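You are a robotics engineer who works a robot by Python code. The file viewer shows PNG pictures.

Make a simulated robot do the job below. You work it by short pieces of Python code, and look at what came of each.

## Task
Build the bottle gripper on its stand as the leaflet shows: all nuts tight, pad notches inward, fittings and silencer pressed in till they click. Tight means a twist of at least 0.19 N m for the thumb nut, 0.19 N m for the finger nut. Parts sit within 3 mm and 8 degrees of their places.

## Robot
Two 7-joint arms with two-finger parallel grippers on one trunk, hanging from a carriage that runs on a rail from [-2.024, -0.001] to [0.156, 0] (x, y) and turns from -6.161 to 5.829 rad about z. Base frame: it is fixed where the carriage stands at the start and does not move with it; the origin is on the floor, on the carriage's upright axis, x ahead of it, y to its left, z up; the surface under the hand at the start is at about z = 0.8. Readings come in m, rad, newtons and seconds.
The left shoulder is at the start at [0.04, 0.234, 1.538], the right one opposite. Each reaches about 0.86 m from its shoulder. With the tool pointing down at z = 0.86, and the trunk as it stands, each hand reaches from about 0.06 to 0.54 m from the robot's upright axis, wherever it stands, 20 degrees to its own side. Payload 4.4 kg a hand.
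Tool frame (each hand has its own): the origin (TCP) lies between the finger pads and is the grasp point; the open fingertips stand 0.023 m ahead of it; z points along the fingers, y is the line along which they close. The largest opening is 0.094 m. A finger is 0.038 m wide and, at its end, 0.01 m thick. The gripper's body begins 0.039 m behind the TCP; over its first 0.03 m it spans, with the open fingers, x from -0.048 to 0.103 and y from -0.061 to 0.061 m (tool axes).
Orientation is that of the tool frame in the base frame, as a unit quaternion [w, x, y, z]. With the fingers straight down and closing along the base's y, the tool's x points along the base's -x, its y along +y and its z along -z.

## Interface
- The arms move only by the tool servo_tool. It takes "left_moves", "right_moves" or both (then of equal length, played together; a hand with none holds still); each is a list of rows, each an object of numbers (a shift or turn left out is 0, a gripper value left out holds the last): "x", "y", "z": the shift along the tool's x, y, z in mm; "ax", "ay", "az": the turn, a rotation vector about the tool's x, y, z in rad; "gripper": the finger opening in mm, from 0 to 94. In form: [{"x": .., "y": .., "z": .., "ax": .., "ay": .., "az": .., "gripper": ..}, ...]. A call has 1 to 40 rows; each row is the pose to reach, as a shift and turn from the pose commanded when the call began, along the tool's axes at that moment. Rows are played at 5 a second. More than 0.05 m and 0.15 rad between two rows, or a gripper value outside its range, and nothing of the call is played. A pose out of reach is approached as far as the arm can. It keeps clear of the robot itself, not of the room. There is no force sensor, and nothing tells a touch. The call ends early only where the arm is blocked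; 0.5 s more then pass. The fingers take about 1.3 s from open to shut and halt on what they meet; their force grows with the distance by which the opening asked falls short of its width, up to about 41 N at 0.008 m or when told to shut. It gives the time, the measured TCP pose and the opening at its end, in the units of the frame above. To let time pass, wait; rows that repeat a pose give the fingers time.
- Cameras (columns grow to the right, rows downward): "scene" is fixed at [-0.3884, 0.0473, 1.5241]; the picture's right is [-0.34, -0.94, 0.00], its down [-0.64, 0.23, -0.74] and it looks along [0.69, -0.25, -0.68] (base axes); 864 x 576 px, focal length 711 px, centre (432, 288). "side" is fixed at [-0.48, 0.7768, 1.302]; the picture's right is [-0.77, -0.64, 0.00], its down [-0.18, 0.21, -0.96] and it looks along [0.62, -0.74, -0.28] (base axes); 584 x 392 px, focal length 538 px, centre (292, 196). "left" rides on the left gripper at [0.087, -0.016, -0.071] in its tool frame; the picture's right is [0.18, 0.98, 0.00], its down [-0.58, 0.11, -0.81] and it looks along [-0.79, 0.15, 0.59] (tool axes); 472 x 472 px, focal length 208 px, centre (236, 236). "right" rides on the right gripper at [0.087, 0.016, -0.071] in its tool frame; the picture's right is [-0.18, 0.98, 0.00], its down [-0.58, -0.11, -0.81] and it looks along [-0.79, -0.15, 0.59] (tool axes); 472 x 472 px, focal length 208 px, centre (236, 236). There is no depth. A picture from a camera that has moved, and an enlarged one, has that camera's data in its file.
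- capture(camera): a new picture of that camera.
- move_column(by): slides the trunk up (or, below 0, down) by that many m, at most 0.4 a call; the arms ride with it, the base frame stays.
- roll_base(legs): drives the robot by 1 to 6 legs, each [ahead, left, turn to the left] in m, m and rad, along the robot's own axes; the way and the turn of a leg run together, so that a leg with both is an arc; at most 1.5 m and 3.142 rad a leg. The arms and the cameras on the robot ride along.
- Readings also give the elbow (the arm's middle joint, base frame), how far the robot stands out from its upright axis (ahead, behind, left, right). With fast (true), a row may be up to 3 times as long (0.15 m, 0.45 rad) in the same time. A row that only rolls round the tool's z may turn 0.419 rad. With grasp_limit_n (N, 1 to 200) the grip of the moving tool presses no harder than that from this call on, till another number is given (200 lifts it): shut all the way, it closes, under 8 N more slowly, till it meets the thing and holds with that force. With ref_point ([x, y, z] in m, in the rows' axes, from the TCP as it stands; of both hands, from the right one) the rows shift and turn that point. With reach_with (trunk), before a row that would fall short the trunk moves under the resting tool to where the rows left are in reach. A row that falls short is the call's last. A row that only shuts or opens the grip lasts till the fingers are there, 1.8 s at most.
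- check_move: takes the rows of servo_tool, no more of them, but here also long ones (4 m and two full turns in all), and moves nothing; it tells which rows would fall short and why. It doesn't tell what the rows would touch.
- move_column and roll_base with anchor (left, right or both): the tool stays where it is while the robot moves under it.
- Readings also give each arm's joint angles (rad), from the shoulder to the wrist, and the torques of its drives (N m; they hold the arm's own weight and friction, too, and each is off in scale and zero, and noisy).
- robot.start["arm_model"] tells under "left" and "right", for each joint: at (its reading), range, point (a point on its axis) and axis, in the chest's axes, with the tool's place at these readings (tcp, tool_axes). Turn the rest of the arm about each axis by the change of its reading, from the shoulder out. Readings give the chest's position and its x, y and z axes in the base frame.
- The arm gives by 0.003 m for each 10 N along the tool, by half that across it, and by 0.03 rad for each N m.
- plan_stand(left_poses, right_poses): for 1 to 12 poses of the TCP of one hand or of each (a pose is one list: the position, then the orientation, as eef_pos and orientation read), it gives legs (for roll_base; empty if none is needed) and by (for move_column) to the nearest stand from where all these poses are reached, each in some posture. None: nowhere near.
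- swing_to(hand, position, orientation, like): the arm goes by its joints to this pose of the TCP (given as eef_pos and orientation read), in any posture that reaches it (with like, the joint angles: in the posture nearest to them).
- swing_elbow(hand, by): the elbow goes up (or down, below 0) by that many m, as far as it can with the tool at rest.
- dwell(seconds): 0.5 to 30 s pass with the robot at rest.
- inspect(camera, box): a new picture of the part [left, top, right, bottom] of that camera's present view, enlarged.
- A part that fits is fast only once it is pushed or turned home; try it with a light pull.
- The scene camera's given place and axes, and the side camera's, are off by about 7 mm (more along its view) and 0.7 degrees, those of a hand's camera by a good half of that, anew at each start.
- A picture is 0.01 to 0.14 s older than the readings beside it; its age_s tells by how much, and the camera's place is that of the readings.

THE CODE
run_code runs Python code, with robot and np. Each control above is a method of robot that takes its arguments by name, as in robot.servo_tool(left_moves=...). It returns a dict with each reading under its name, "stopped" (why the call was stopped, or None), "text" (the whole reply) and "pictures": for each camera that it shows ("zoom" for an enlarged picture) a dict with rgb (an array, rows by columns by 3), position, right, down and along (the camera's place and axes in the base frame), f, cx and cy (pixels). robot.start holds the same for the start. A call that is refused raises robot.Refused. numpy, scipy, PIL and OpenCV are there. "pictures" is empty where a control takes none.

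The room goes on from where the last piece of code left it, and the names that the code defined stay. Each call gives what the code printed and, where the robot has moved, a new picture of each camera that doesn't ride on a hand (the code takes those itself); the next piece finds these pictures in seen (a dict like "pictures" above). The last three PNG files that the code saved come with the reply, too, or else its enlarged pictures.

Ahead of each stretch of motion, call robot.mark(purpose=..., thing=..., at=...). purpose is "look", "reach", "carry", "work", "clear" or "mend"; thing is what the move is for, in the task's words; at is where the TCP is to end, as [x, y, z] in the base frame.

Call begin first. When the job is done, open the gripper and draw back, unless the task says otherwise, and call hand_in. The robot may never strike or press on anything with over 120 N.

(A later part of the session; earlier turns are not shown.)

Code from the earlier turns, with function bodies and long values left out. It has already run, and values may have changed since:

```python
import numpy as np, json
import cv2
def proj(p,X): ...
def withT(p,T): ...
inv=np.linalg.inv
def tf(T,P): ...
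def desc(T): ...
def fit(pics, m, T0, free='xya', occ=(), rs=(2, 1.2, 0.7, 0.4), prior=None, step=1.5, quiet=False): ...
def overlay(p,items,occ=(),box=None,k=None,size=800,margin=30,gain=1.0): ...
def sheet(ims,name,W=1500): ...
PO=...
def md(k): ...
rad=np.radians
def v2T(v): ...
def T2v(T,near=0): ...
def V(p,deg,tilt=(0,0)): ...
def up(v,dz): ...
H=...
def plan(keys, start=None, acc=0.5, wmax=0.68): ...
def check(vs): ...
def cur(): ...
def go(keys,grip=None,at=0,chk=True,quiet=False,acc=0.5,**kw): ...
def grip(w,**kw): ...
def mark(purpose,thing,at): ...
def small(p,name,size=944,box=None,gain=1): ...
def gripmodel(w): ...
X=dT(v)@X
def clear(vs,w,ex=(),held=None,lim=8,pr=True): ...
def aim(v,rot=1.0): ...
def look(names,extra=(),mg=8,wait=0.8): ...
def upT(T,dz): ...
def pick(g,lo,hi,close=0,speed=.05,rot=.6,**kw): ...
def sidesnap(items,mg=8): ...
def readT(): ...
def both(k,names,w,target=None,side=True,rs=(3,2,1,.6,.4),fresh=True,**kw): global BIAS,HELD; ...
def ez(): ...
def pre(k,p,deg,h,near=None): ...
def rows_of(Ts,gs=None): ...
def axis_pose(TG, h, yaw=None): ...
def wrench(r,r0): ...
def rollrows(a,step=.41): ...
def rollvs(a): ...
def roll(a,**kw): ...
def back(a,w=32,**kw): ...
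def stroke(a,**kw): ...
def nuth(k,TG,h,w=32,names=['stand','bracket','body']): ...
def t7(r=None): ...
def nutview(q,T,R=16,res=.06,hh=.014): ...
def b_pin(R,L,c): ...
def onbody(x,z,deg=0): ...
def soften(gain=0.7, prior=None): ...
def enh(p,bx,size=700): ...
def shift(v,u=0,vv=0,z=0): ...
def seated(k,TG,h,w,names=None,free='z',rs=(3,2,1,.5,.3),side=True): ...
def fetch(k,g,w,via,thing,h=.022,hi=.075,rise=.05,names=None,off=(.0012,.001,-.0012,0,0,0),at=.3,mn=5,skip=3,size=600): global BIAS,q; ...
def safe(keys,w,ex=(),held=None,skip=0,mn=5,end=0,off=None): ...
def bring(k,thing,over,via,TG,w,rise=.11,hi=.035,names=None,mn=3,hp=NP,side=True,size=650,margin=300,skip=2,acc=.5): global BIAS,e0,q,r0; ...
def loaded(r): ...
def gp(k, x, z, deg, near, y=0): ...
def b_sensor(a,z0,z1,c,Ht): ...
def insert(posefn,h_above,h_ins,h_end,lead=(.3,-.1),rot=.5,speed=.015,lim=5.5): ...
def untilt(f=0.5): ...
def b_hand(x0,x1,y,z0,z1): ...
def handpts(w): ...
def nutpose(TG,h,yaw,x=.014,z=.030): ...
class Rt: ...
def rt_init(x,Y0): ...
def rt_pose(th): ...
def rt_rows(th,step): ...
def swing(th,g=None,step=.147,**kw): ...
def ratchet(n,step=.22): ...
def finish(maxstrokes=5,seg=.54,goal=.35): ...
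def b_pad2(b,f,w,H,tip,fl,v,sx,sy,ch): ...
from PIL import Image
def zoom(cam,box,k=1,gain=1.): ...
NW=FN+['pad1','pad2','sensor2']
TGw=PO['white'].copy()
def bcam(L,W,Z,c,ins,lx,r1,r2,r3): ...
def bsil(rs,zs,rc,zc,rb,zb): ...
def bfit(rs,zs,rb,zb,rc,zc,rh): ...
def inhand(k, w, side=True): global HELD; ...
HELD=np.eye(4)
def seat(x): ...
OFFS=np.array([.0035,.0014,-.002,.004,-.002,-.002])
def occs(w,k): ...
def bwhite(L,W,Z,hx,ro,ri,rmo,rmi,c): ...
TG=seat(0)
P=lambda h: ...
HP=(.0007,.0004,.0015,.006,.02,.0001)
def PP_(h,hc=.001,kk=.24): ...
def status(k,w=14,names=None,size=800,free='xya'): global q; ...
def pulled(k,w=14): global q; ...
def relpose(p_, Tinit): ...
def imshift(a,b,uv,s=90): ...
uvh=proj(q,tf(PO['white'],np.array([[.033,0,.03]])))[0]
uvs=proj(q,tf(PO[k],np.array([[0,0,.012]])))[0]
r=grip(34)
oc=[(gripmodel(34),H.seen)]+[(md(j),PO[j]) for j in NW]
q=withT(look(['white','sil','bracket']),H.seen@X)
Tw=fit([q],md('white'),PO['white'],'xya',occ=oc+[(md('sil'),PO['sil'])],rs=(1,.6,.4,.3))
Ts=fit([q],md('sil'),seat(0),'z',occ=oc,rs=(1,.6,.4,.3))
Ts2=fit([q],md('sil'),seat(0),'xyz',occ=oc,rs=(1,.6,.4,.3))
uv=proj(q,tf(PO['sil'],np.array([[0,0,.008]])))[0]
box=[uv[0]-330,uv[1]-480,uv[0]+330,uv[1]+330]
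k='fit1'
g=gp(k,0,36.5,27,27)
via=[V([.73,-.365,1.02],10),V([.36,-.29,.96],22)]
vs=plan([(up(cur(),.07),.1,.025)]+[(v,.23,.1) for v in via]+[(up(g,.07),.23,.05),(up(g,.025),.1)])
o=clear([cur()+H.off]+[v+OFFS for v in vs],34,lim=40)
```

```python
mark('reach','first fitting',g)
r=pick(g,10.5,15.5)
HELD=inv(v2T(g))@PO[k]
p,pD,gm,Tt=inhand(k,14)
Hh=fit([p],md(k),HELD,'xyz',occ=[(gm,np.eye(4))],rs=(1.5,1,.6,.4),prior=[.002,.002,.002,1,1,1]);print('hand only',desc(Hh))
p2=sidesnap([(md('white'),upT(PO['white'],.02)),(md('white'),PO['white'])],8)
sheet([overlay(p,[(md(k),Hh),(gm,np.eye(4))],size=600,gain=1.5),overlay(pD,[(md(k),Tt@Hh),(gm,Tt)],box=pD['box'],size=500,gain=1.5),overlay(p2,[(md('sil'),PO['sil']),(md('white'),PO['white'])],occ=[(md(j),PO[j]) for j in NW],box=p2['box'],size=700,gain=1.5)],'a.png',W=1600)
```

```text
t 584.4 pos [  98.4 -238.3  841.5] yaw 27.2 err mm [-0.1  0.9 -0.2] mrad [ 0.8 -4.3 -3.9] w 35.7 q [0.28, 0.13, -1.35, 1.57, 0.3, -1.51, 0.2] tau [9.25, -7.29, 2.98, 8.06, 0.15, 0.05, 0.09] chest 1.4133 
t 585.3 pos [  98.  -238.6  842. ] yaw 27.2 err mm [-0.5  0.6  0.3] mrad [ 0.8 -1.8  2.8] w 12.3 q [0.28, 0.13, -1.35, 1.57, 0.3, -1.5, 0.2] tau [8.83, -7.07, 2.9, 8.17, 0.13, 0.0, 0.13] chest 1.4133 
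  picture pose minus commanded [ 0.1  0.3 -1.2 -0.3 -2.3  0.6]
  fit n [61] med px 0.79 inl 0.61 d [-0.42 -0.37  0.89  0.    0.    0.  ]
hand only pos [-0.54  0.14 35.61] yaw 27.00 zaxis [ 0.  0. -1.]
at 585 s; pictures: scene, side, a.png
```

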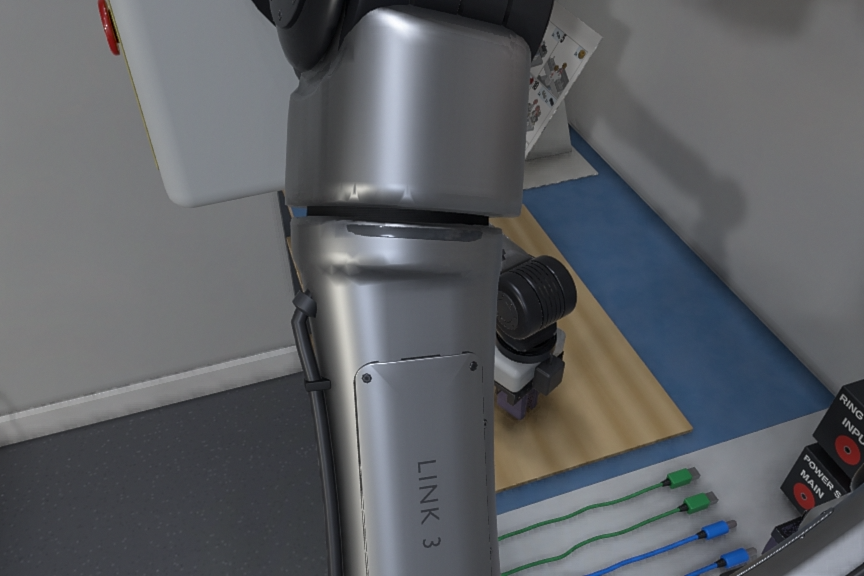

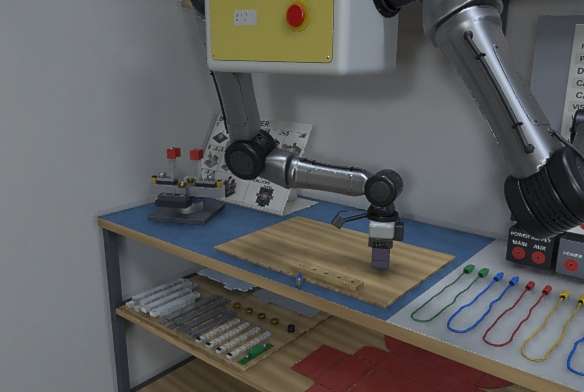

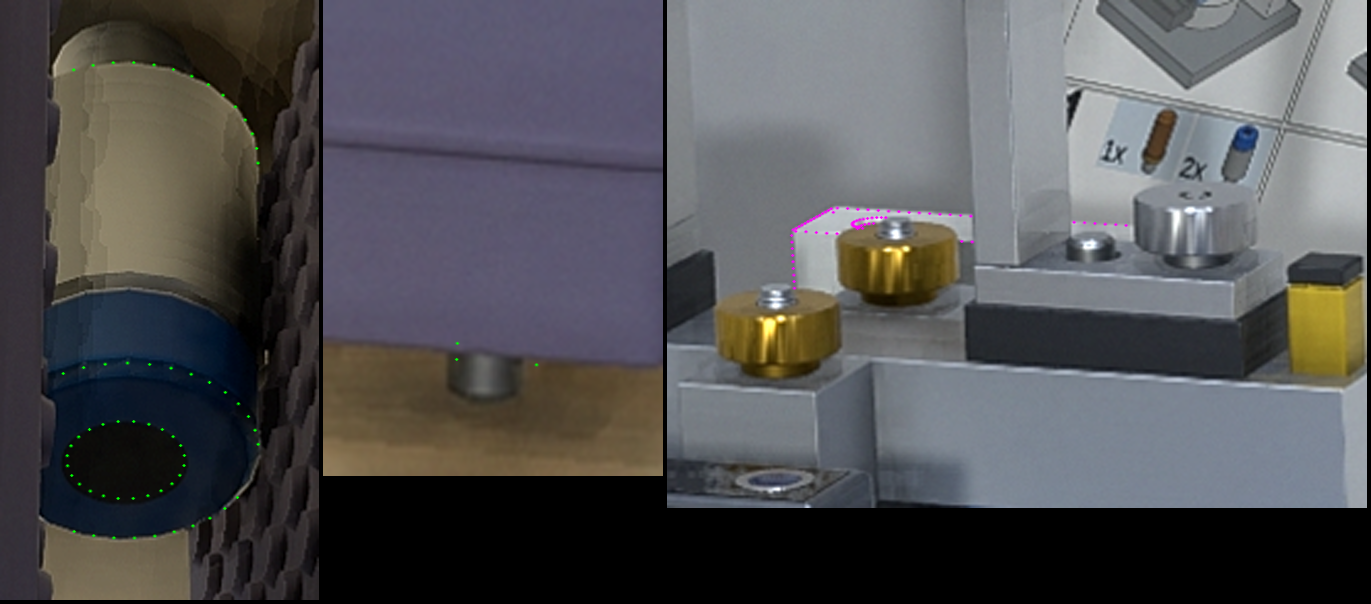

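```python
HELD=np.eye(4);HELD[:3,:3]=np.diag([1.,-1,-1]);HELD[:3,3]=[-.0009,.0002,.0361]
hx=-.033;TG=seat(hx)
OFFS=np.array([.0031,.002,-.0025,.006,-.001,-.004])
ov_=T2v(upT(TG,.013)@inv(HELD),rad(27))-OFFS;print(ov_)
via=[V([.38,-.30,.97],27),V([.71,-.37,1.0],27)]
vs=plan([(up(cur(),.05),.15,.05)]+[(v,.23,.1) for v in via]+[(up(ov_,.045),.2,.025),(ov_,.05)])
o=clear([v+OFFS for v in vs[2:]],14,ex=[k],held=(md(k),HELD),lim=45)
assert min(v[0] for n,v in o.items() if n not in('white','board','sil'))>12 and o['sil'][0]>5
bring(k,'first fitting',ov_,via,TG,14,hi=.045,hp=(.0005,.0004,.0005,.006,.02,.0001),rise=.05,names=NW+['white','sil'],size=750,side=False)
Tw=fit([q],md('white'),PO['white'],'xya',occ=occs(14,k)+[(md('sil'),PO['sil'])],rs=(1,.6,.4,.3),prior=[.001,.001,.002,.02,.02,.01]);print(desc(inv(PO['white'])@Tw))
print(H.last['left_elbow'])
```

```text
[ 0.7938 -0.343   0.9349  0.4579  0.001   0.004 ]
clearance {'nuts1': (42.7, 'finger', 0.78), 'pad2': (14.9, 'rail', 0.92), 'finger1': (25.8, 'rail', 0.85), 'finger2': (35.9, 'wrist', 0.98), 'sil': (7.8, 'finger', 0.98), 'pad1': (18.5, 'cam', 0.97), 'body': (29.5, 'finger', 1.0), 'nutb1': (31.0, 'finger', 1.0), 'stand': (39.3, 'finger', 1.0), 'white': (8.0, 'held', 1.0), 'bracket': (27.1, 'held', 1.0), 'blue': (44.5, 'held', 1.0)}
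clearance {'sil': (7.9, 'finger', 0.98), 'white': (8.0, 'held', 1.0)}
t 590.3 pos [ 794.1 -344.   932.9] yaw 26.1 err mm [ 0.3 -1.  -2. ] mrad [-1.9 -4.3  1.4] w 12.3 q [0.3, 1.25, -0.86, 1.25, 1.42, -0.97, -1.23] tau [10.2, 19.57, 6.97, 1.57, 0.15, -0.03, 0.16] chest 1.4130 
  picture pose minus commanded [ 0.5  0.1 -2.2 -2.8 -4.3  0.6]
  joint [(1477, 1.18), (60, 0.45)] seen-read [ 2.8  2.4 -0.7  5.   1.2  0.6] sd [0.  0.  0.1 0.4 0.7 0.7] side px [0. 0.]
  seen-cmd [ 3.23  1.98 -2.76  2.6  -3.07  1.6 ]
  in hand pos [-0.84  0.21 36.01] yaw -0.00 zaxis [-0.0019 -0.0001 -1.    ]
  PART vs target pos [-0.05 -0.06 12.84] yaw -0.19 zaxis [ 0.004  -0.0006  1.    ]
  fit n [173] med px 0.60 inl 0.76 d [ 0.04 -0.11  0.    0.    0.    2.29]
pos [ 0.04 -0.11  0.  ] yaw 0.13 zaxis [0. 0. 1.]
[0.7321, -0.0824, 1.2824]
at 590 s; pictures: scene, side, a.png
```

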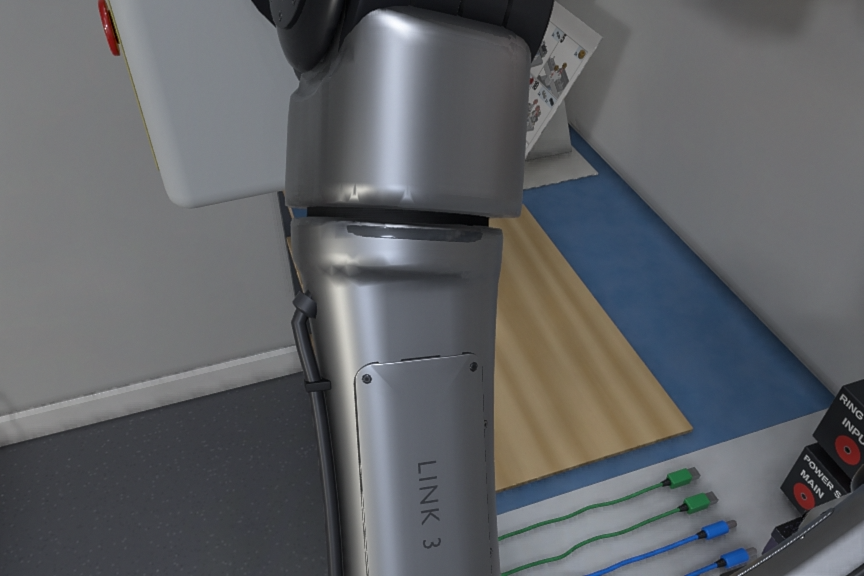

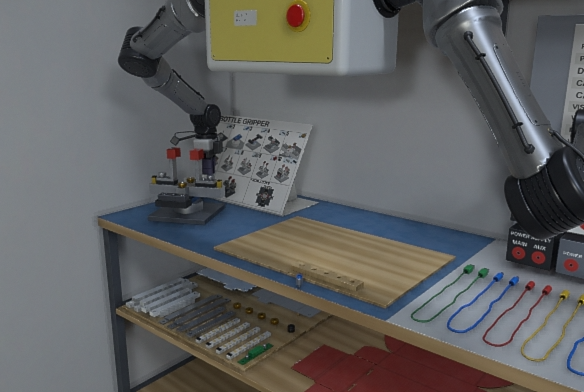

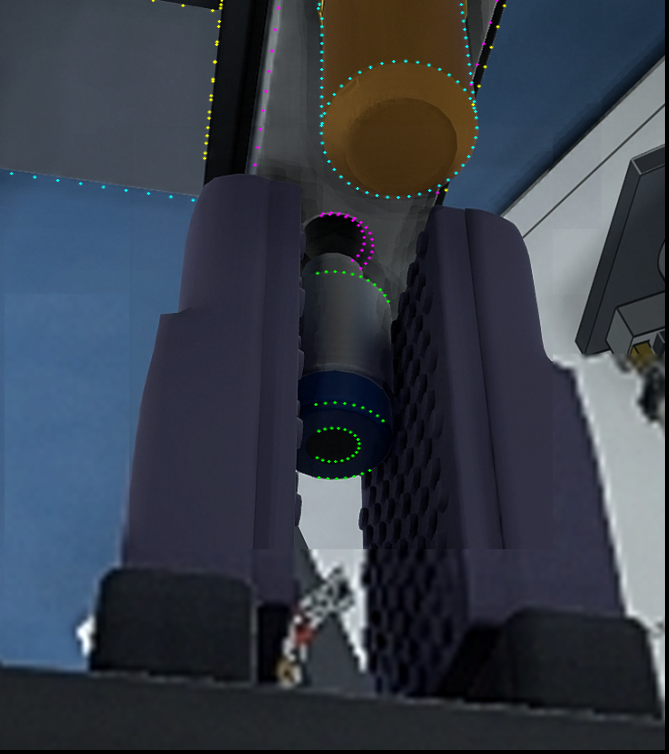

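```python
PO['white']=Tw;TG=seat(hx);PO['sil']=seat(0)
HELD[:3,:3]=np.diag([1.,-1,-1]);soften(.9)
NS=NW+['sil']
def occs(w,k): return [(gripmodel(w),H.seen),(md(k),PO[k])]+[(md(j),PO[j]) for j in NS if j!=k]
mark('work','press the first fitting home',(TG@inv(HELD))[:3,3])
B0=aim(axis_pose(TG,.004,np.degrees(cur()[3])),.3);h0=.004
print(np.round((B0-cur())*1e3,1));assert abs(B0-cur())[3:].max()<.01 and abs(B0-cur())[:2].max()<.002
r=go([(B0,.012)],chk=False);F,fz=loaded(r)
if fz<5:
    r=go([(PP_(.001),.01,.0005),(PP_(-.008,kk=.28),.012)],chk=False);loaded(r)
H.qs=[]
status(k,names=NS)
```

```text
[-0.  -0.1 -8.9 -0.9 -0.1 -4.3]
t 591.5 pos [ 792.8 -343.7  925.3] yaw 26.1 err mm [-1.  -0.6 -0.7] mrad [-1.  -4.2  5.7] w 12.3 q [0.3, 1.23, -0.87, 1.23, 1.41, -0.96, -1.24] tau [9.56, 18.26, 6.73, 1.39, 0.12, 0.06, 0.15] chest 1.4130 
    F [-0.4  1.1  2.9] dz 1.4
t 592.8 pos [ 793.4 -343.5  920.4] yaw 26.1 err mm [ 2.  -1.3  6.4] mrad [-1.  -2.2  6.2] w 12.3 q [0.3, 1.22, -0.87, 1.22, 1.41, -0.96, -1.25] tau [5.31, 12.98, 3.18, -0.08, -0.39, 0.71, 0.17] chest 1.4143 
    F [-4.1  4.5 21.5] dz 8.5
  picture pose minus commanded [ 2.7 -0.1  6.6 -2.  -0.6  7.6]
  joint [(1307, 0.91), (60, 0.77)] seen-read [ 3.4  1.6 -1.   7.9 -2.1  0.4] sd [0.  0.  0.  0.4 0.6 0.7] side px [0. 0.]
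  seen-cmd [ 5.74  0.86  5.53  6.36 -3.46  7.31]
  in hand pos [-0.75  0.18 35.83] yaw 0.00 zaxis [ 0.0009 -0.0003 -1.    ]
  block vs its rest pos [-0.01 -0.07  0.  ] yaw 0.10 zaxis [0. 0. 1.]
  PART vs seat pos [-0.04 -0.03  0.44] yaw -0.26 zaxis [ 0.0083 -0.0006  1.    ]
at 593 s; pictures: scene, side, a.png
```

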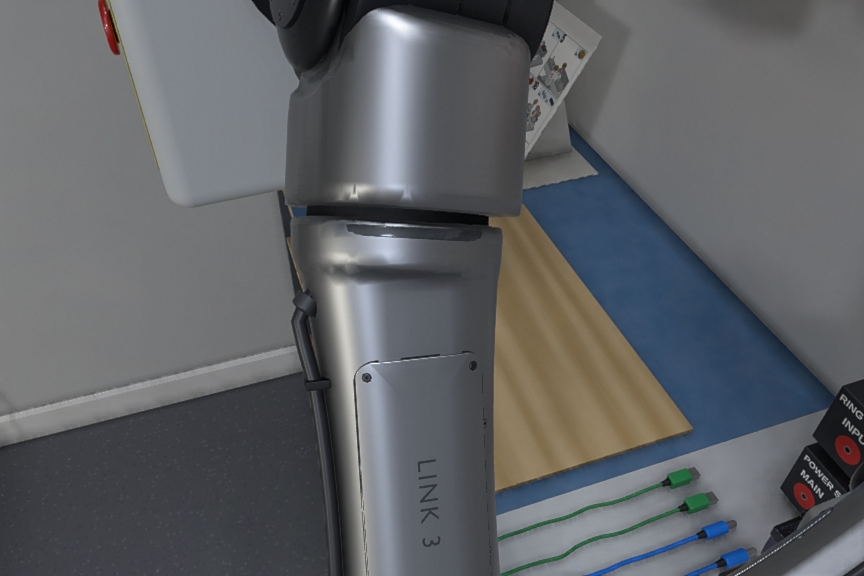

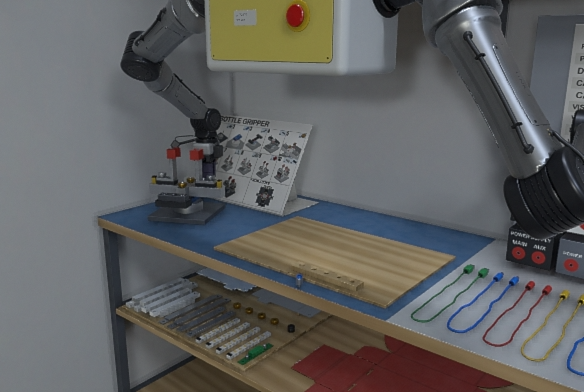

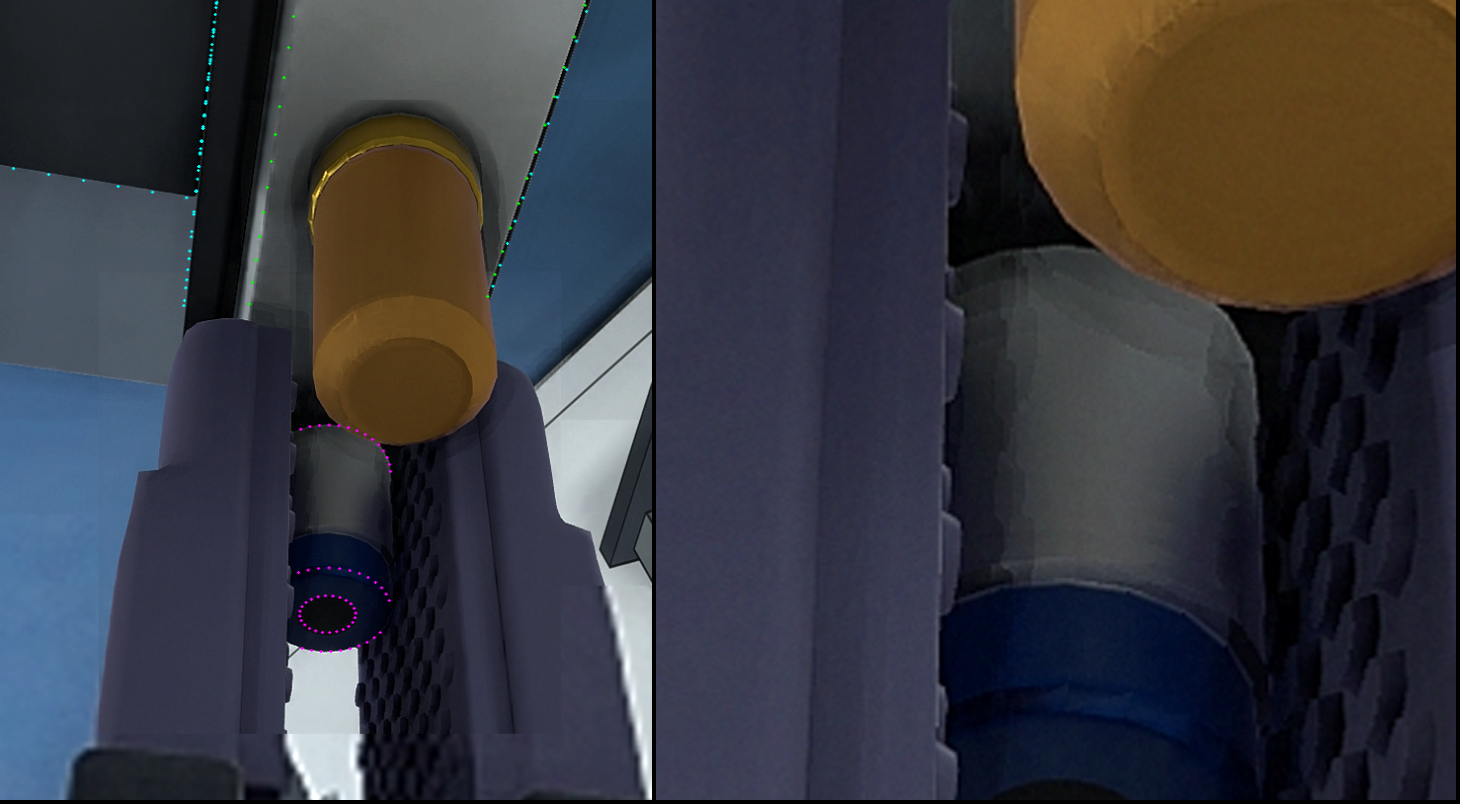

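```python
def pulltest(k,h=.0042):
    global q
    qa=H.qs[-1];uvs=proj(qa,tf(PO['white'],np.array([[0,0,.056]])))[0];uvf=proj(qa,tf(PO[k],np.array([[0,0,.027]])))[0]
    za=H.seen[2,3]
    r=go([(PP_(.001),.018,.0005),(PP_(h),.008)],chk=False);loaded(r)
    q=both(k,NW,14,hp=HP,side=False,rs=(2,1,.6,.4,.3));qb=look(['white','sil',k])
    print('hand rose %.2f mm'%((H.seen[2,3]-za)*1e3))
    return qa,qb,uvs,uvf
mark('work','light pull on the first fitting',B0)
qa,qb,uvs,uvf=pulltest(k)
print('silencer shift px',imshift(qa,qb,uvs,90),'fitting',imshift(qa,qb,uvf,45),'| 1 mm would be',np.round(proj(qa,tf(PO['white'],np.array([[0,0,.055]])))[0]-uvs,1))
uvh=proj(qa,tf(PO['white'],np.array([[.033,0,.03]])))[0];print('far hole',imshift(qa,qb,uvh,90))
box=[uvs[0]-380,max(0,uvh[1]-400),uvs[0]+280,uvs[1]+350]
sheet([small(p_,None,800,box=box,gain=2) for p_ in (qa,qb)],'a.png',W=1600)
p=sidesnap([(md('white'),PO['white'])],10);Image.fromarray(overlay(p,[(md('white'),PO['white'])],occ=occs(14,k),box=p['box'],size=900,gain=1.5)).save('b.png')
```

```text
t 594.0 pos [ 792.8 -342.6  923.7] yaw 26.1 err mm [-1.   0.5 -2.5] mrad [-1.  -4.6  7.7] w 12.3 q [0.3, 1.23, -0.86, 1.22, 1.41, -0.96, -1.25] tau [10.28, 19.74, 7.07, 1.37, 0.04, -0.08, 0.14] chest 1.4132 
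    F [-0.4  0.1 -0.2] dz -0.4
  picture pose minus commanded [ 0.8  0.3 -3.2 -2.7 -3.8  7.3]
  joint [(1098, 0.95), (60, 0.59)] seen-read [ 4.3  1.7 -0.8  7.3 -1.   1.4] sd [0.1 0.  0.1 0.5 0.6 0.8] side px [0. 0.]
  seen-cmd [ 4.25  2.17 -3.71  5.47 -5.21  8.92]
  in hand pos [-0.69  0.16 35.76] yaw 0.00 zaxis [ 0.0007 -0.0006 -1.    ]
  picture pose minus commanded [ 0.8  0.3 -3.2 -2.7 -3.8  7.3]
hand rose 2.97 mm
silencer shift px [ 0.26 -1.65] fitting [0.17 0.02] | 1 mm would be [-0.5 -8.8]
far hole [ 0.1  -0.97]
at 594 s; pictures: scene, side, a.png, b.png
```

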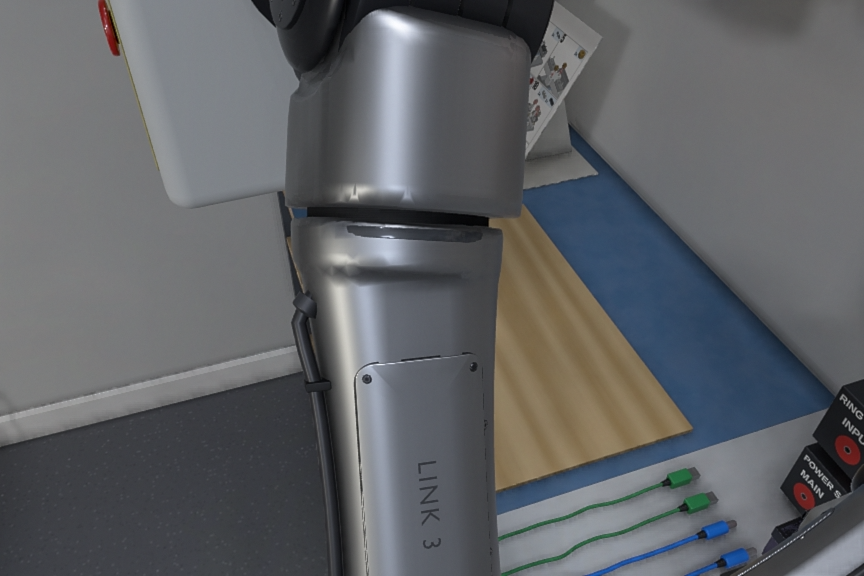

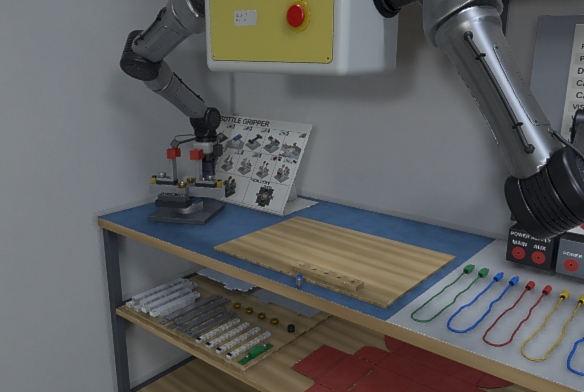

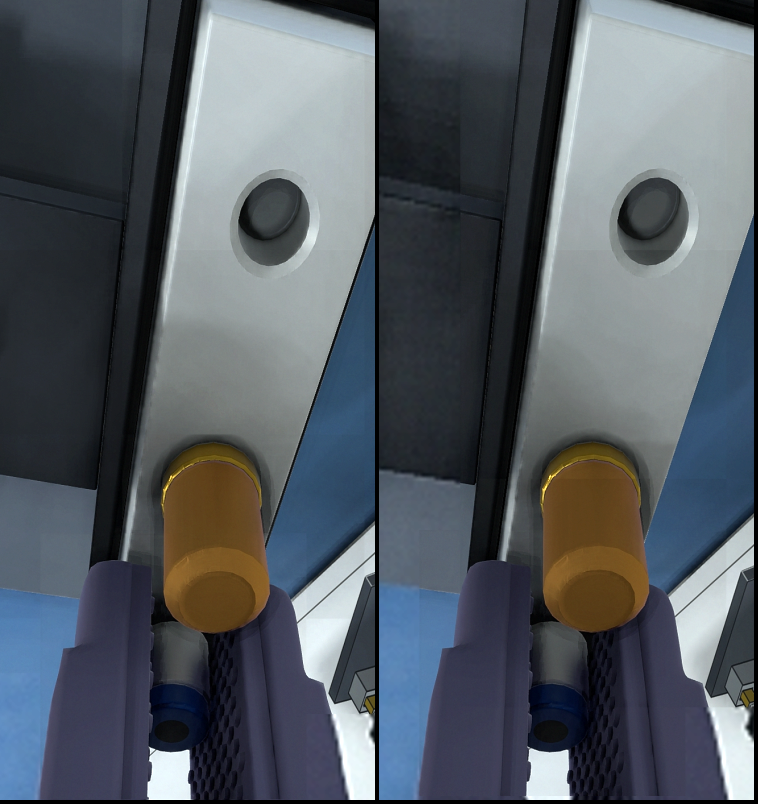

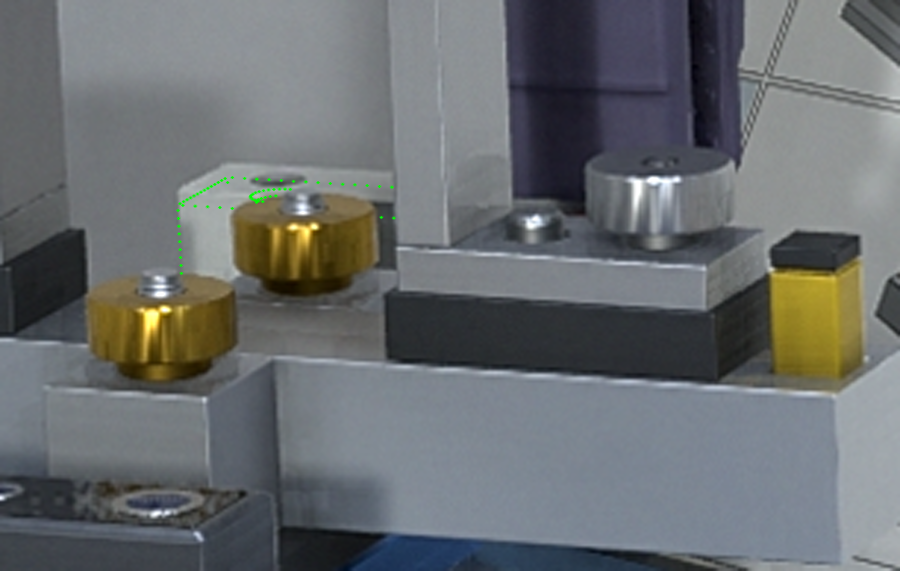

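```python
mark('work','set the valve block down',PP_(0))
r=go([(PP_(-.0005),.01)],chk=False);loaded(r)
mark('clear','first fitting',cur())
r=grip(34);PO[k]=seat(hx)
def settled(parts):
    global q
    q=both(None,NW,34,rs=(2,1,.6,.4,.3));oc=[(gripmodel(34),H.seen)]+[(md(j),PO[j]) for j in NW+list(parts)]
    q=withT(look(['white','bracket']+list(parts)),H.seen@X)
    Tw=fit([q],md('white'),PO['white'],'xya',occ=oc,rs=(1,.6,.4,.3));print('block',desc(inv(TGw)@Tw));PO['white']=Tw
    print('block, height free',desc(inv(TGw)@fit([q],md('white'),Tw,'xyza',occ=oc,rs=(.6,.4,.3),quiet=True)))
    it=[]
    for j,x in parts.items():
        PO[j]=seat(x);T_=fit([q],md(j),PO[j],'z',occ=oc,rs=(1,.6,.4,.3));it.append((md(j),T_))
    sheet([overlay(q,[(md('white'),Tw)]+it,occ=oc,size=900,gain=1.7,margin=120)],'a.png',W=1600)
settled({'sil':0,'fit1':-.033})
k='fit2';g=gp(k,0,36.5,27,27)
via=[V([.70,-.37,1.0],27),V([.40,-.22,.95],27)]
vs=plan([(up(cur(),.055),.1,.025)]+[(v,.23,.1) for v in via]+[(up(g,.07),.23,.05),(up(g,.025),.1),(g,.05)])
o=clear([cur()+H.off]+[v+OFFS*(v[0]>.6) for v in vs],36,lim=40);print(check(vs[:40]))
```

```text
t 594.8 pos [ 792.5 -343.8  921. ] yaw 26.1 err mm [-0.9 -0.8 -0.5] mrad [-1.  -4.2  5.7] w 12.3 q [0.3, 1.22, -0.86, 1.22, 1.41, -0.96, -1.25] tau [9.79, 18.63, 6.84, 1.08, 0.19, 0.1, 0.09] chest 1.4133 
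    F [-1.1  1.   2.6] dz 1.6
t 595.8 pos [ 793.2 -341.8  920.5] yaw 26.0 err mm [-0.2  1.2 -1. ] mrad [-3.  -4.2  5.7] w 34.4 q [0.3, 1.22, -0.86, 1.22, 1.41, -0.96, -1.25] tau [10.12, 18.78, 6.76, 1.1, 0.14, -0.02, 0.11] chest 1.4133 
  picture pose minus commanded [ 0.6  0.9 -1.1  0.3 -3.6  6.8]
  joint [(1108, 1.01)] seen-read [ 4.   2.  -0.9  7.4  0.7  0.4] sd [0.1 0.  0.1 0.6 0.8 0.8] side px [0. 0.]
  seen-cmd [ 4.21  3.04 -1.96  6.09 -3.17  6.64]
  picture pose minus commanded [ 0.6  0.9 -1.1  0.3 -3.6  6.8]
  fit n [188] med px 0.78 inl 0.86 d [0.56 0.44 0.   0.   0.   2.68]
block pos [0.56 0.4  0.  ] yaw 0.27 zaxis [0. 0. 1.]
block, height free pos [ 0.48  0.34 -0.43] yaw 0.24 zaxis [0. 0. 1.]
  fit n [94] med px 0.63 inl 0.83 d [0.   0.   0.25 0.   0.   0.  ]
  fit n [104] med px 0.41 inl 0.79 d [0.   0.   0.26 0.   0.   0.  ]
clearance {'bracket': (23.2, 'finger', 0.0), 'body': (17.9, 'finger', 0.0), 'white': (6.3, 'finger', 0.0), 'finger1': (23.0, 'rail', 0.15), 'finger2': (35.4, 'wrist', 0.0), 'nutb1': (19.7, 'finger', 0.0), 'nuts1': (36.4, 'rail', 0.0), 'fit1': (10.3, 'finger', 0.0), 'sil': (14.4, 'finger', 0.0), 'stand': (28.1, 'finger', 0.0), 'pad1': (18.9, 'cam', 0.04), 'pad2': (14.0, 'rail', 0.09), 'fit2': (11.0, 'finger', 1.0), 'wood': (13.2, 'finger', 1.0), 'board': (4.3, 'finger', 1.0), 'table': (12.3, 'finger', 1.0)}
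every row is in reach
at 596 s; pictures: scene, side, a.png
```

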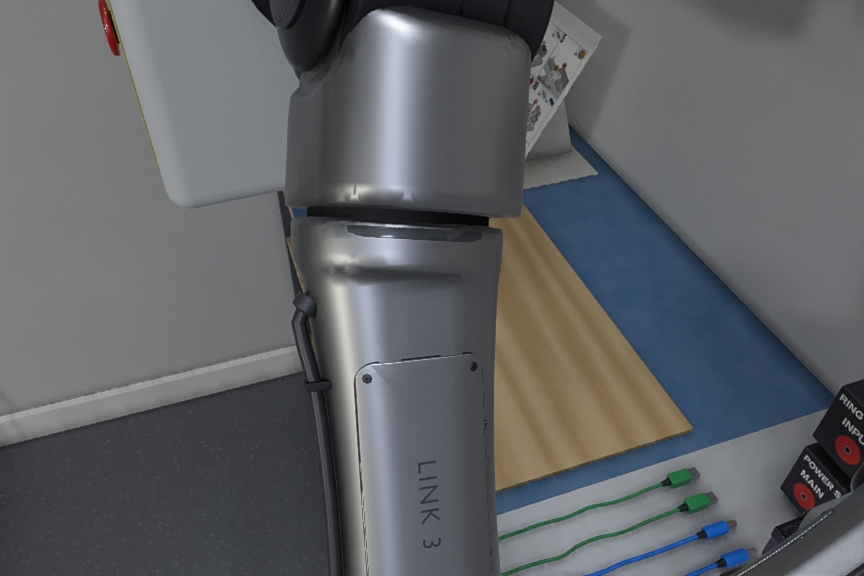

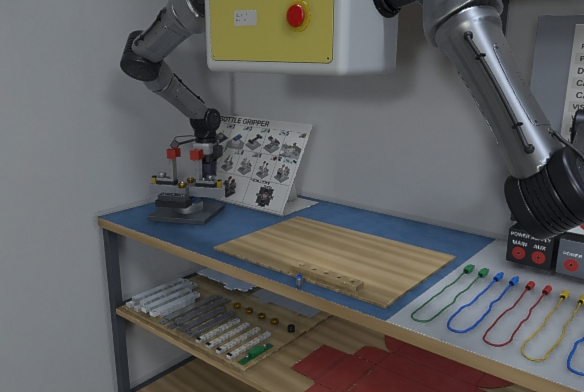

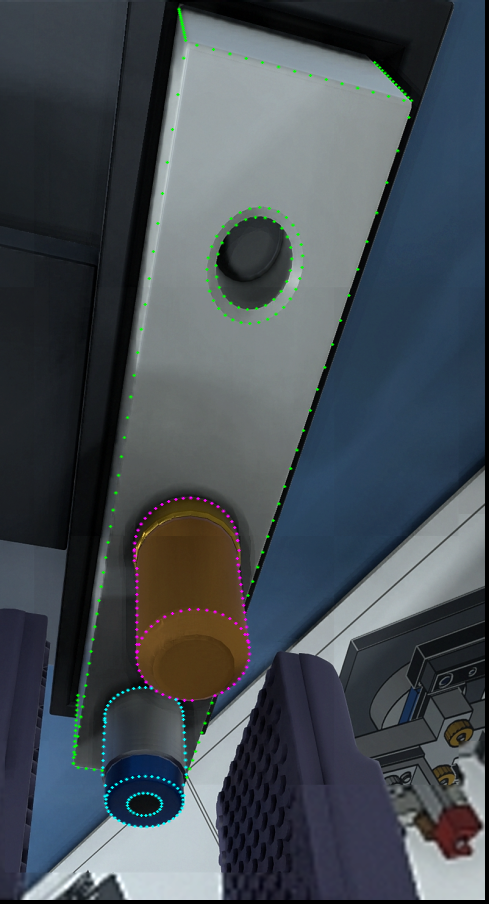

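```python
g=gp(k,0,37.3,27,27)
fetch(k,g,34,via,'second fitting',h=.024,hi=.07,rise=.055,at=.35,off=(0,.001,-.001,0,0,0))
```

```text
clearance {}
clearance {'fit2': (10.0, 'finger', 0.33), 'board': (5.1, 'finger', 1.0)}
t 600.5 pos [193.7 -62.8 858.3] yaw 27.1 err mm [-1.4 -0.3 -1. ] mrad [ 1.3 -4.4  1. ] w 34.4 q [-0.08, 0.44, -1.41, 1.98, -0.02, -1.54, 0.3] tau [0.28, -0.6, -0.08, 8.81, 0.18, 0.09, 0.14] chest 1.4129 
  picture pose minus commanded [ 0.9  0.8 -1.1  1.9 -2.3  1.7]
  joint [(109, 0.57)] seen-read [ 0.2  1.3 -0.5 -0.  -0.  -0.1] sd [0.4 0.4 0.6 3.  2.9 2.9] side px [0. 0.]
  seen-cmd [-0.03  1.51 -1.6   1.6  -3.34  1.28]
  in tool pos [-0.04  0.33 60.7 ] yaw 27.09 zaxis [-0.0027  0.0024 -1.    ]
at 600 s; pictures: scene, side, a.png
```

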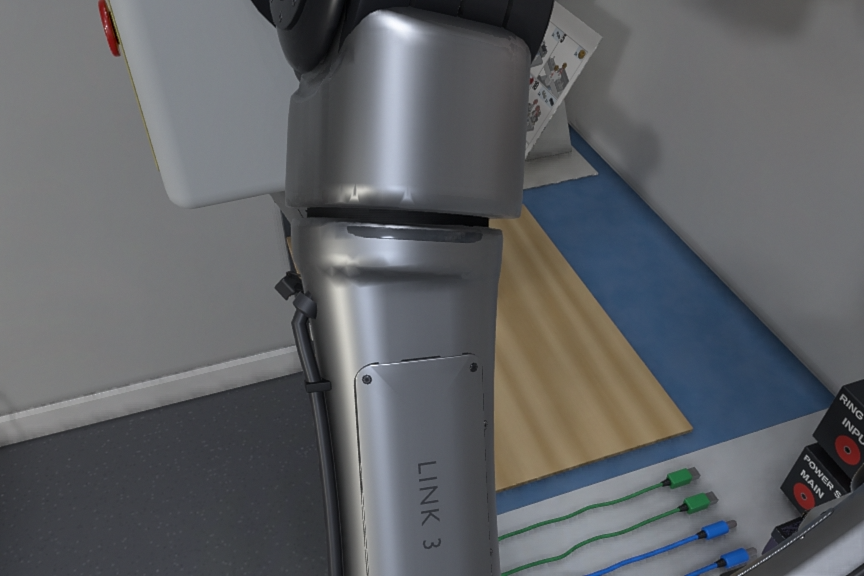

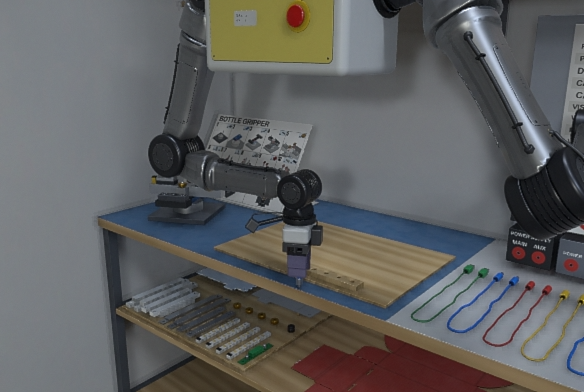

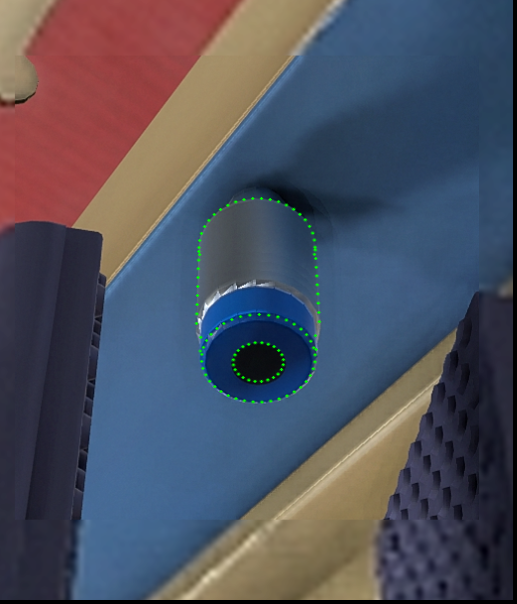

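```python
mark('reach','second fitting',g)
r=pick(g,10.5,15.5)
HELD=inv(v2T(g))@PO[k]
p,pD,gm,Tt=inhand(k,14)
Hh=fit([p],md(k),HELD,'xyz',occ=[(gm,np.eye(4))],rs=(1.5,1,.6,.4),prior=[.002,.002,.002,1,1,1]);print('hand only',desc(Hh))
sheet([overlay(p,[(md(k),Hh),(gm,np.eye(4))],size=600,gain=1.5),overlay(pD,[(md(k),Tt@Hh),(gm,Tt)],box=pD['box'],size=500,gain=1.5)],'a.png',W=1600)
HELD=np.eye(4);HELD[:3,:3]=np.diag([1.,-1,-1]);HELD[:3,3]=Hh[:3,3]+[-.0003,.00005,.0004]
hx=.033;TG=seat(hx)
OFFS=np.array([.0033,.0022,-.0027,.004,-.002,.0])
ov_=T2v(upT(TG,.013)@inv(HELD),rad(27))-OFFS;print(ov_)
via=[V([.42,-.22,.96],27),V([.74,-.375,1.02],27)]
vs=plan([(up(cur(),.05),.15,.05)]+[(v,.23,.1) for v in via]+[(up(ov_,.06),.2,.025),(ov_,.05)])
o=clear([v+OFFS for v in vs[2:]],14,ex=[k],held=(md(k),HELD),lim=45);print(check(vs[:40]))
```

```text
t 601.4 pos [194.9 -63.  834.7] yaw 27.1 err mm [-0.2 -0.2 -1. ] mrad [ 1.9 -3.8  2. ] w 34.4 q [-0.08, 0.43, -1.41, 1.91, -0.02, -1.47, 0.3] tau [1.06, -0.65, 0.06, 8.58, 0.16, 0.05, 0.11] chest 1.4129 
t 602.1 pos [195.  -63.  834.6] yaw 27.1 err mm [-0.1 -0.2 -1.1] mrad [ 1.9 -3.8  2. ] w 12.2 q [-0.08, 0.43, -1.41, 1.91, -0.01, -1.47, 0.3] tau [0.71, -1.48, 0.01, 8.38, 0.13, 0.0, 0.12] chest 1.4129 
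  picture pose minus commanded [ 0.2  1.7 -1.6  1.2 -5.   2.5]
  fit n [63] med px 0.39 inl 0.73 d [-0.34 -0.33  0.8   0.    0.    0.  ]
hand only pos [-0.45  0.14 36.5 ] yaw 27.00 zaxis [ 0.  0. -1.]
[ 0.8528 -0.313   0.9359  0.4649  0.002   0.    ]
clearance {'wood': (41.4, 'held', 0.0), 'pad2': (22.8, 'finger', 0.77), 'finger1': (35.6, 'wrist', 0.99), 'pad1': (15.0, 'rail', 0.93), 'finger2': (30.1, 'body', 0.99), 'sil': (9.3, 'finger', 0.99), 'wall': (30.0, 'cam', 1.0), 'fit1': (40.5, 'finger', 0.93), 'stand': (39.3, 'finger', 1.0), 'body': (29.2, 'finger', 0.99), 'white': (8.0, 'held', 1.0), 'nutb1': (30.6, 'finger', 1.0), 'bracket': (27.1, 'held', 1.0), 'blue': (44.5, 'held', 1.0)}
every row is in reach
at 602 s; pictures: scene, side, a.png
```

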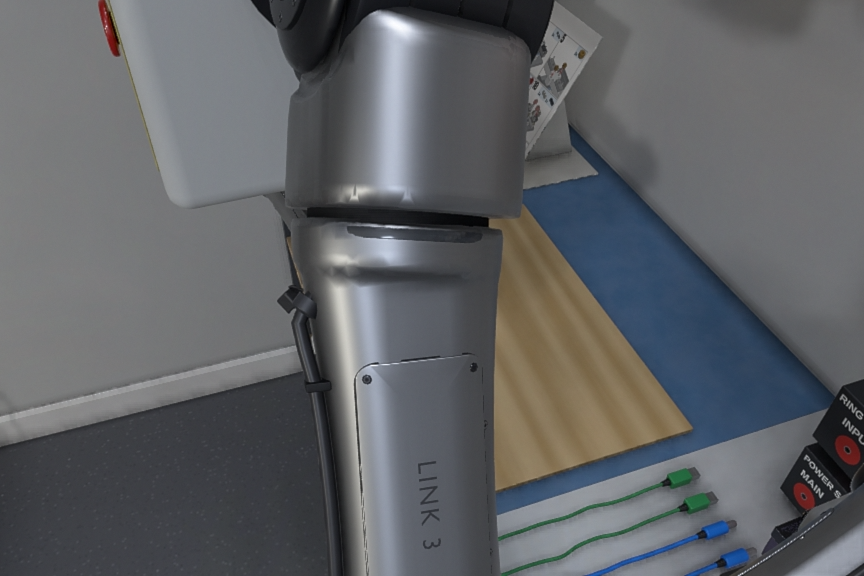

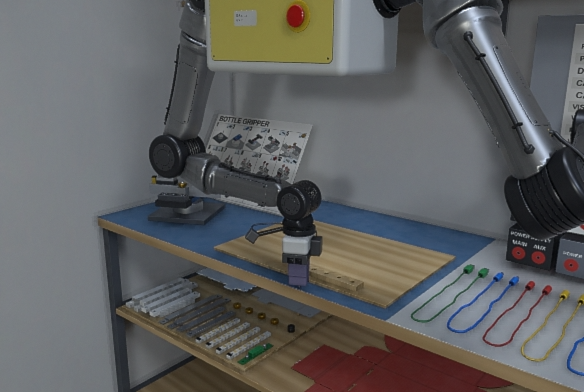

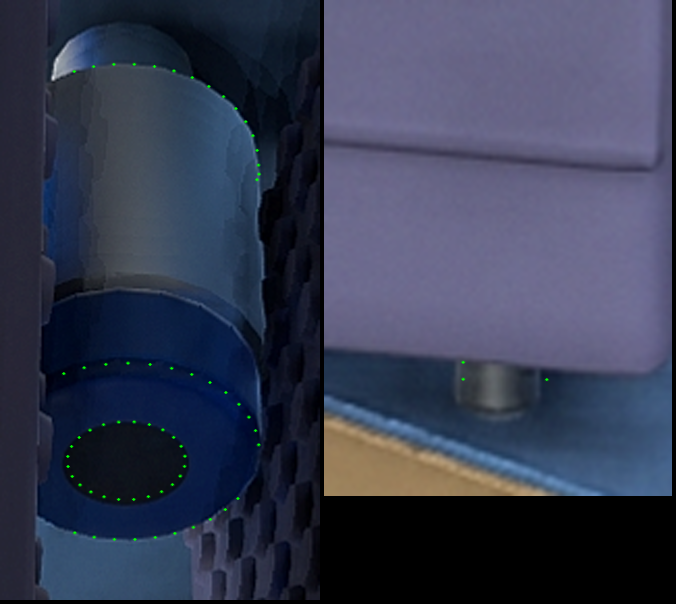

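```python
NS=NW+['sil','fit1']
bring(k,'second fitting',ov_,via,TG,14,hi=.06,hp=(.0005,.0004,.0005,.006,.02,.0001),rise=.05,names=NW+['white'],size=750,side=True)
Tw=fit([q],md('white'),PO['white'],'xya',occ=occs(14,k),rs=(1,.6,.4,.3),prior=[.001,.001,.002,.02,.02,.005]);print(desc(inv(PO['white'])@Tw))
print(H.last['left_elbow'])
```

```text
clearance {'sil': (9.3, 'finger', 1.0), 'white': (8.0, 'held', 1.0)}
t 607.6 pos [ 852.8 -312.5  934.2] yaw 26.5 err mm [-0.   0.5 -1.7] mrad [-2.6 -9.3 -3.8] w 12.1 q [0.3, 1.28, -0.91, 1.09, 1.58, -0.91, -1.44] tau [8.81, 20.98, 6.46, 0.34, 0.12, -0.06, 0.13] chest 1.4142 
  picture pose minus commanded [ 1.   0.4 -1.3  0.  -9.3 -1. ]
  joint [(1480, 1.06), (62, 0.58), (23, 0.65), (1070, 0.52)] seen-read [ 2.3  2.4 -1.3  7.4 -0.1  1.8] sd [0.  0.  0.1 0.4 0.5 0.6] side px [ 0.1 -0.2]
  seen-cmd [ 2.79  2.81 -2.83  6.18 -9.42 -0.65]
  in hand pos [-0.74  0.19 36.96] yaw 0.00 zaxis [-0.0025  0.0002 -1.    ]
  PART vs target pos [-0.27  0.51 12.81] yaw 0.13 zaxis [0.0002 0.0067 1.    ]
  fit n [87] med px 0.31 inl 0.78 d [-0.14 -0.05  0.    0.    0.   -0.47]
pos [-0.14 -0.05  0.  ] yaw -0.03 zaxis [0. 0. 1.]
[0.7357, -0.0797, 1.2926]
at 608 s; pictures: scene, side, a.png
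```

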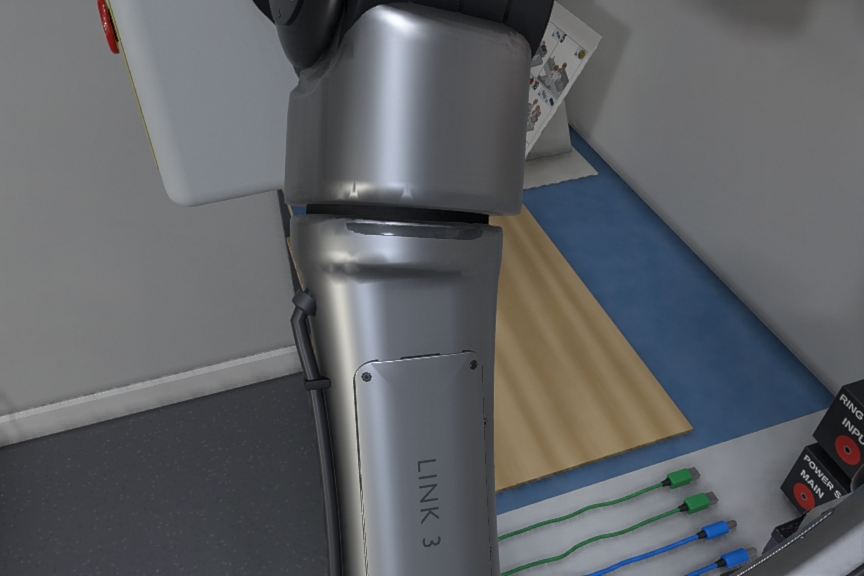

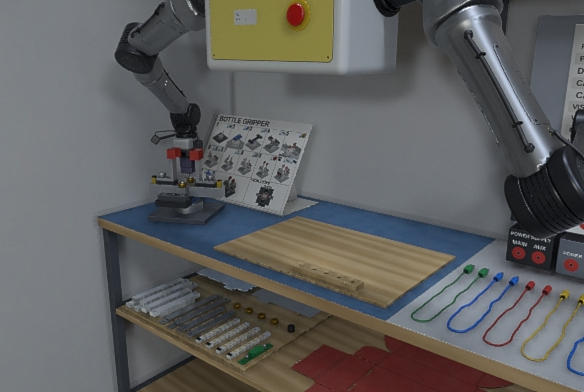

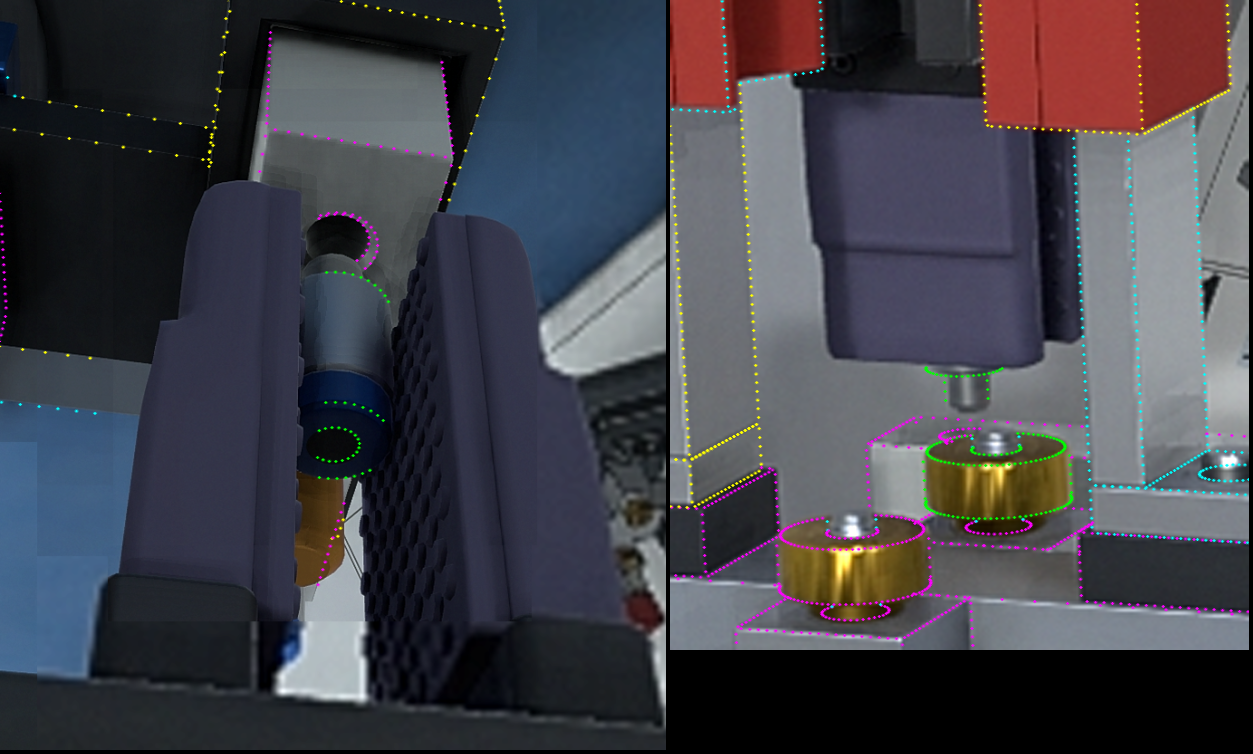

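```python
PO['white']=Tw;TG=seat(hx);PO['sil']=seat(0);PO['fit1']=seat(-.033)
HELD[:3,:3]=np.diag([1.,-1,-1]);soften(.9)
mark('work','press the second fitting home',(TG@inv(HELD))[:3,3])
B0=aim(axis_pose(TG,.004,np.degrees(cur()[3])),.3);h0=.004
print(np.round((B0-cur())*1e3,1));assert abs(B0-cur())[3:].max()<.01 and abs(B0-cur())[:2].max()<.002
r=go([(B0,.012)],chk=False);F,fz=loaded(r)
if fz<5:
    r=go([(PP_(.001),.01,.0005),(PP_(-.008,kk=.28),.012)],chk=False);loaded(r)
H.qs=[]
status(k,names=NW)
```

```text
[ 0.4 -0.7 -8.8 -1.8  0.6  0.2]
t 608.8 pos [ 853.5 -314.2  925.6] yaw 26.6 err mm [ 0.3 -0.5 -1.4] mrad [ 1.2 -8.9  0.4] w 12.1 q [0.3, 1.25, -0.9, 1.06, 1.57, -0.91, -1.46] tau [9.72, 20.83, 6.31, 0.27, 0.02, 0.1, 0.13] chest 1.4142 
    F [-0.7  1.2  0.9] dz 0.1
t 610.5 pos [ 853.6 -314.9  922. ] yaw 26.7 err mm [ 2.7 -2.2  7. ] mrad [ 3.1 -0.7  0.3] w 12.1 q [0.3, 1.24, -0.9, 1.04, 1.57, -0.92, -1.47] tau [5.85, 13.46, 2.92, -0.65, -0.34, 0.97, 0.11] chest 1.4138 
    F [-5.6  5.5 22. ] dz 8.5
  picture pose minus commanded [ 2.9 -0.1  7.2  3.1 -1.   2. ]
  joint [(1168, 1.05), (62, 0.48)] seen-read [ 3.   2.4 -1.6  4.9 -3.3 -0.9] sd [0.  0.  0.  0.5 0.5 0.6] side px [0. 0.]
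  seen-cmd [ 5.8   1.29  5.49  8.04 -4.15  0.29]
  in hand pos [-0.65  0.19 36.81] yaw -0.00 zaxis [ 0.0006  0.0002 -1.    ]
  block vs its rest pos [ 0.18 -0.72  0.  ] yaw -0.01 zaxis [0. 0. 1.]
  PART vs seat pos [ 0.23 -0.04  0.46] yaw 0.16 zaxis [0.0017 0.001  1.    ]
at 610 s; pictures: scene, side, a.png
```

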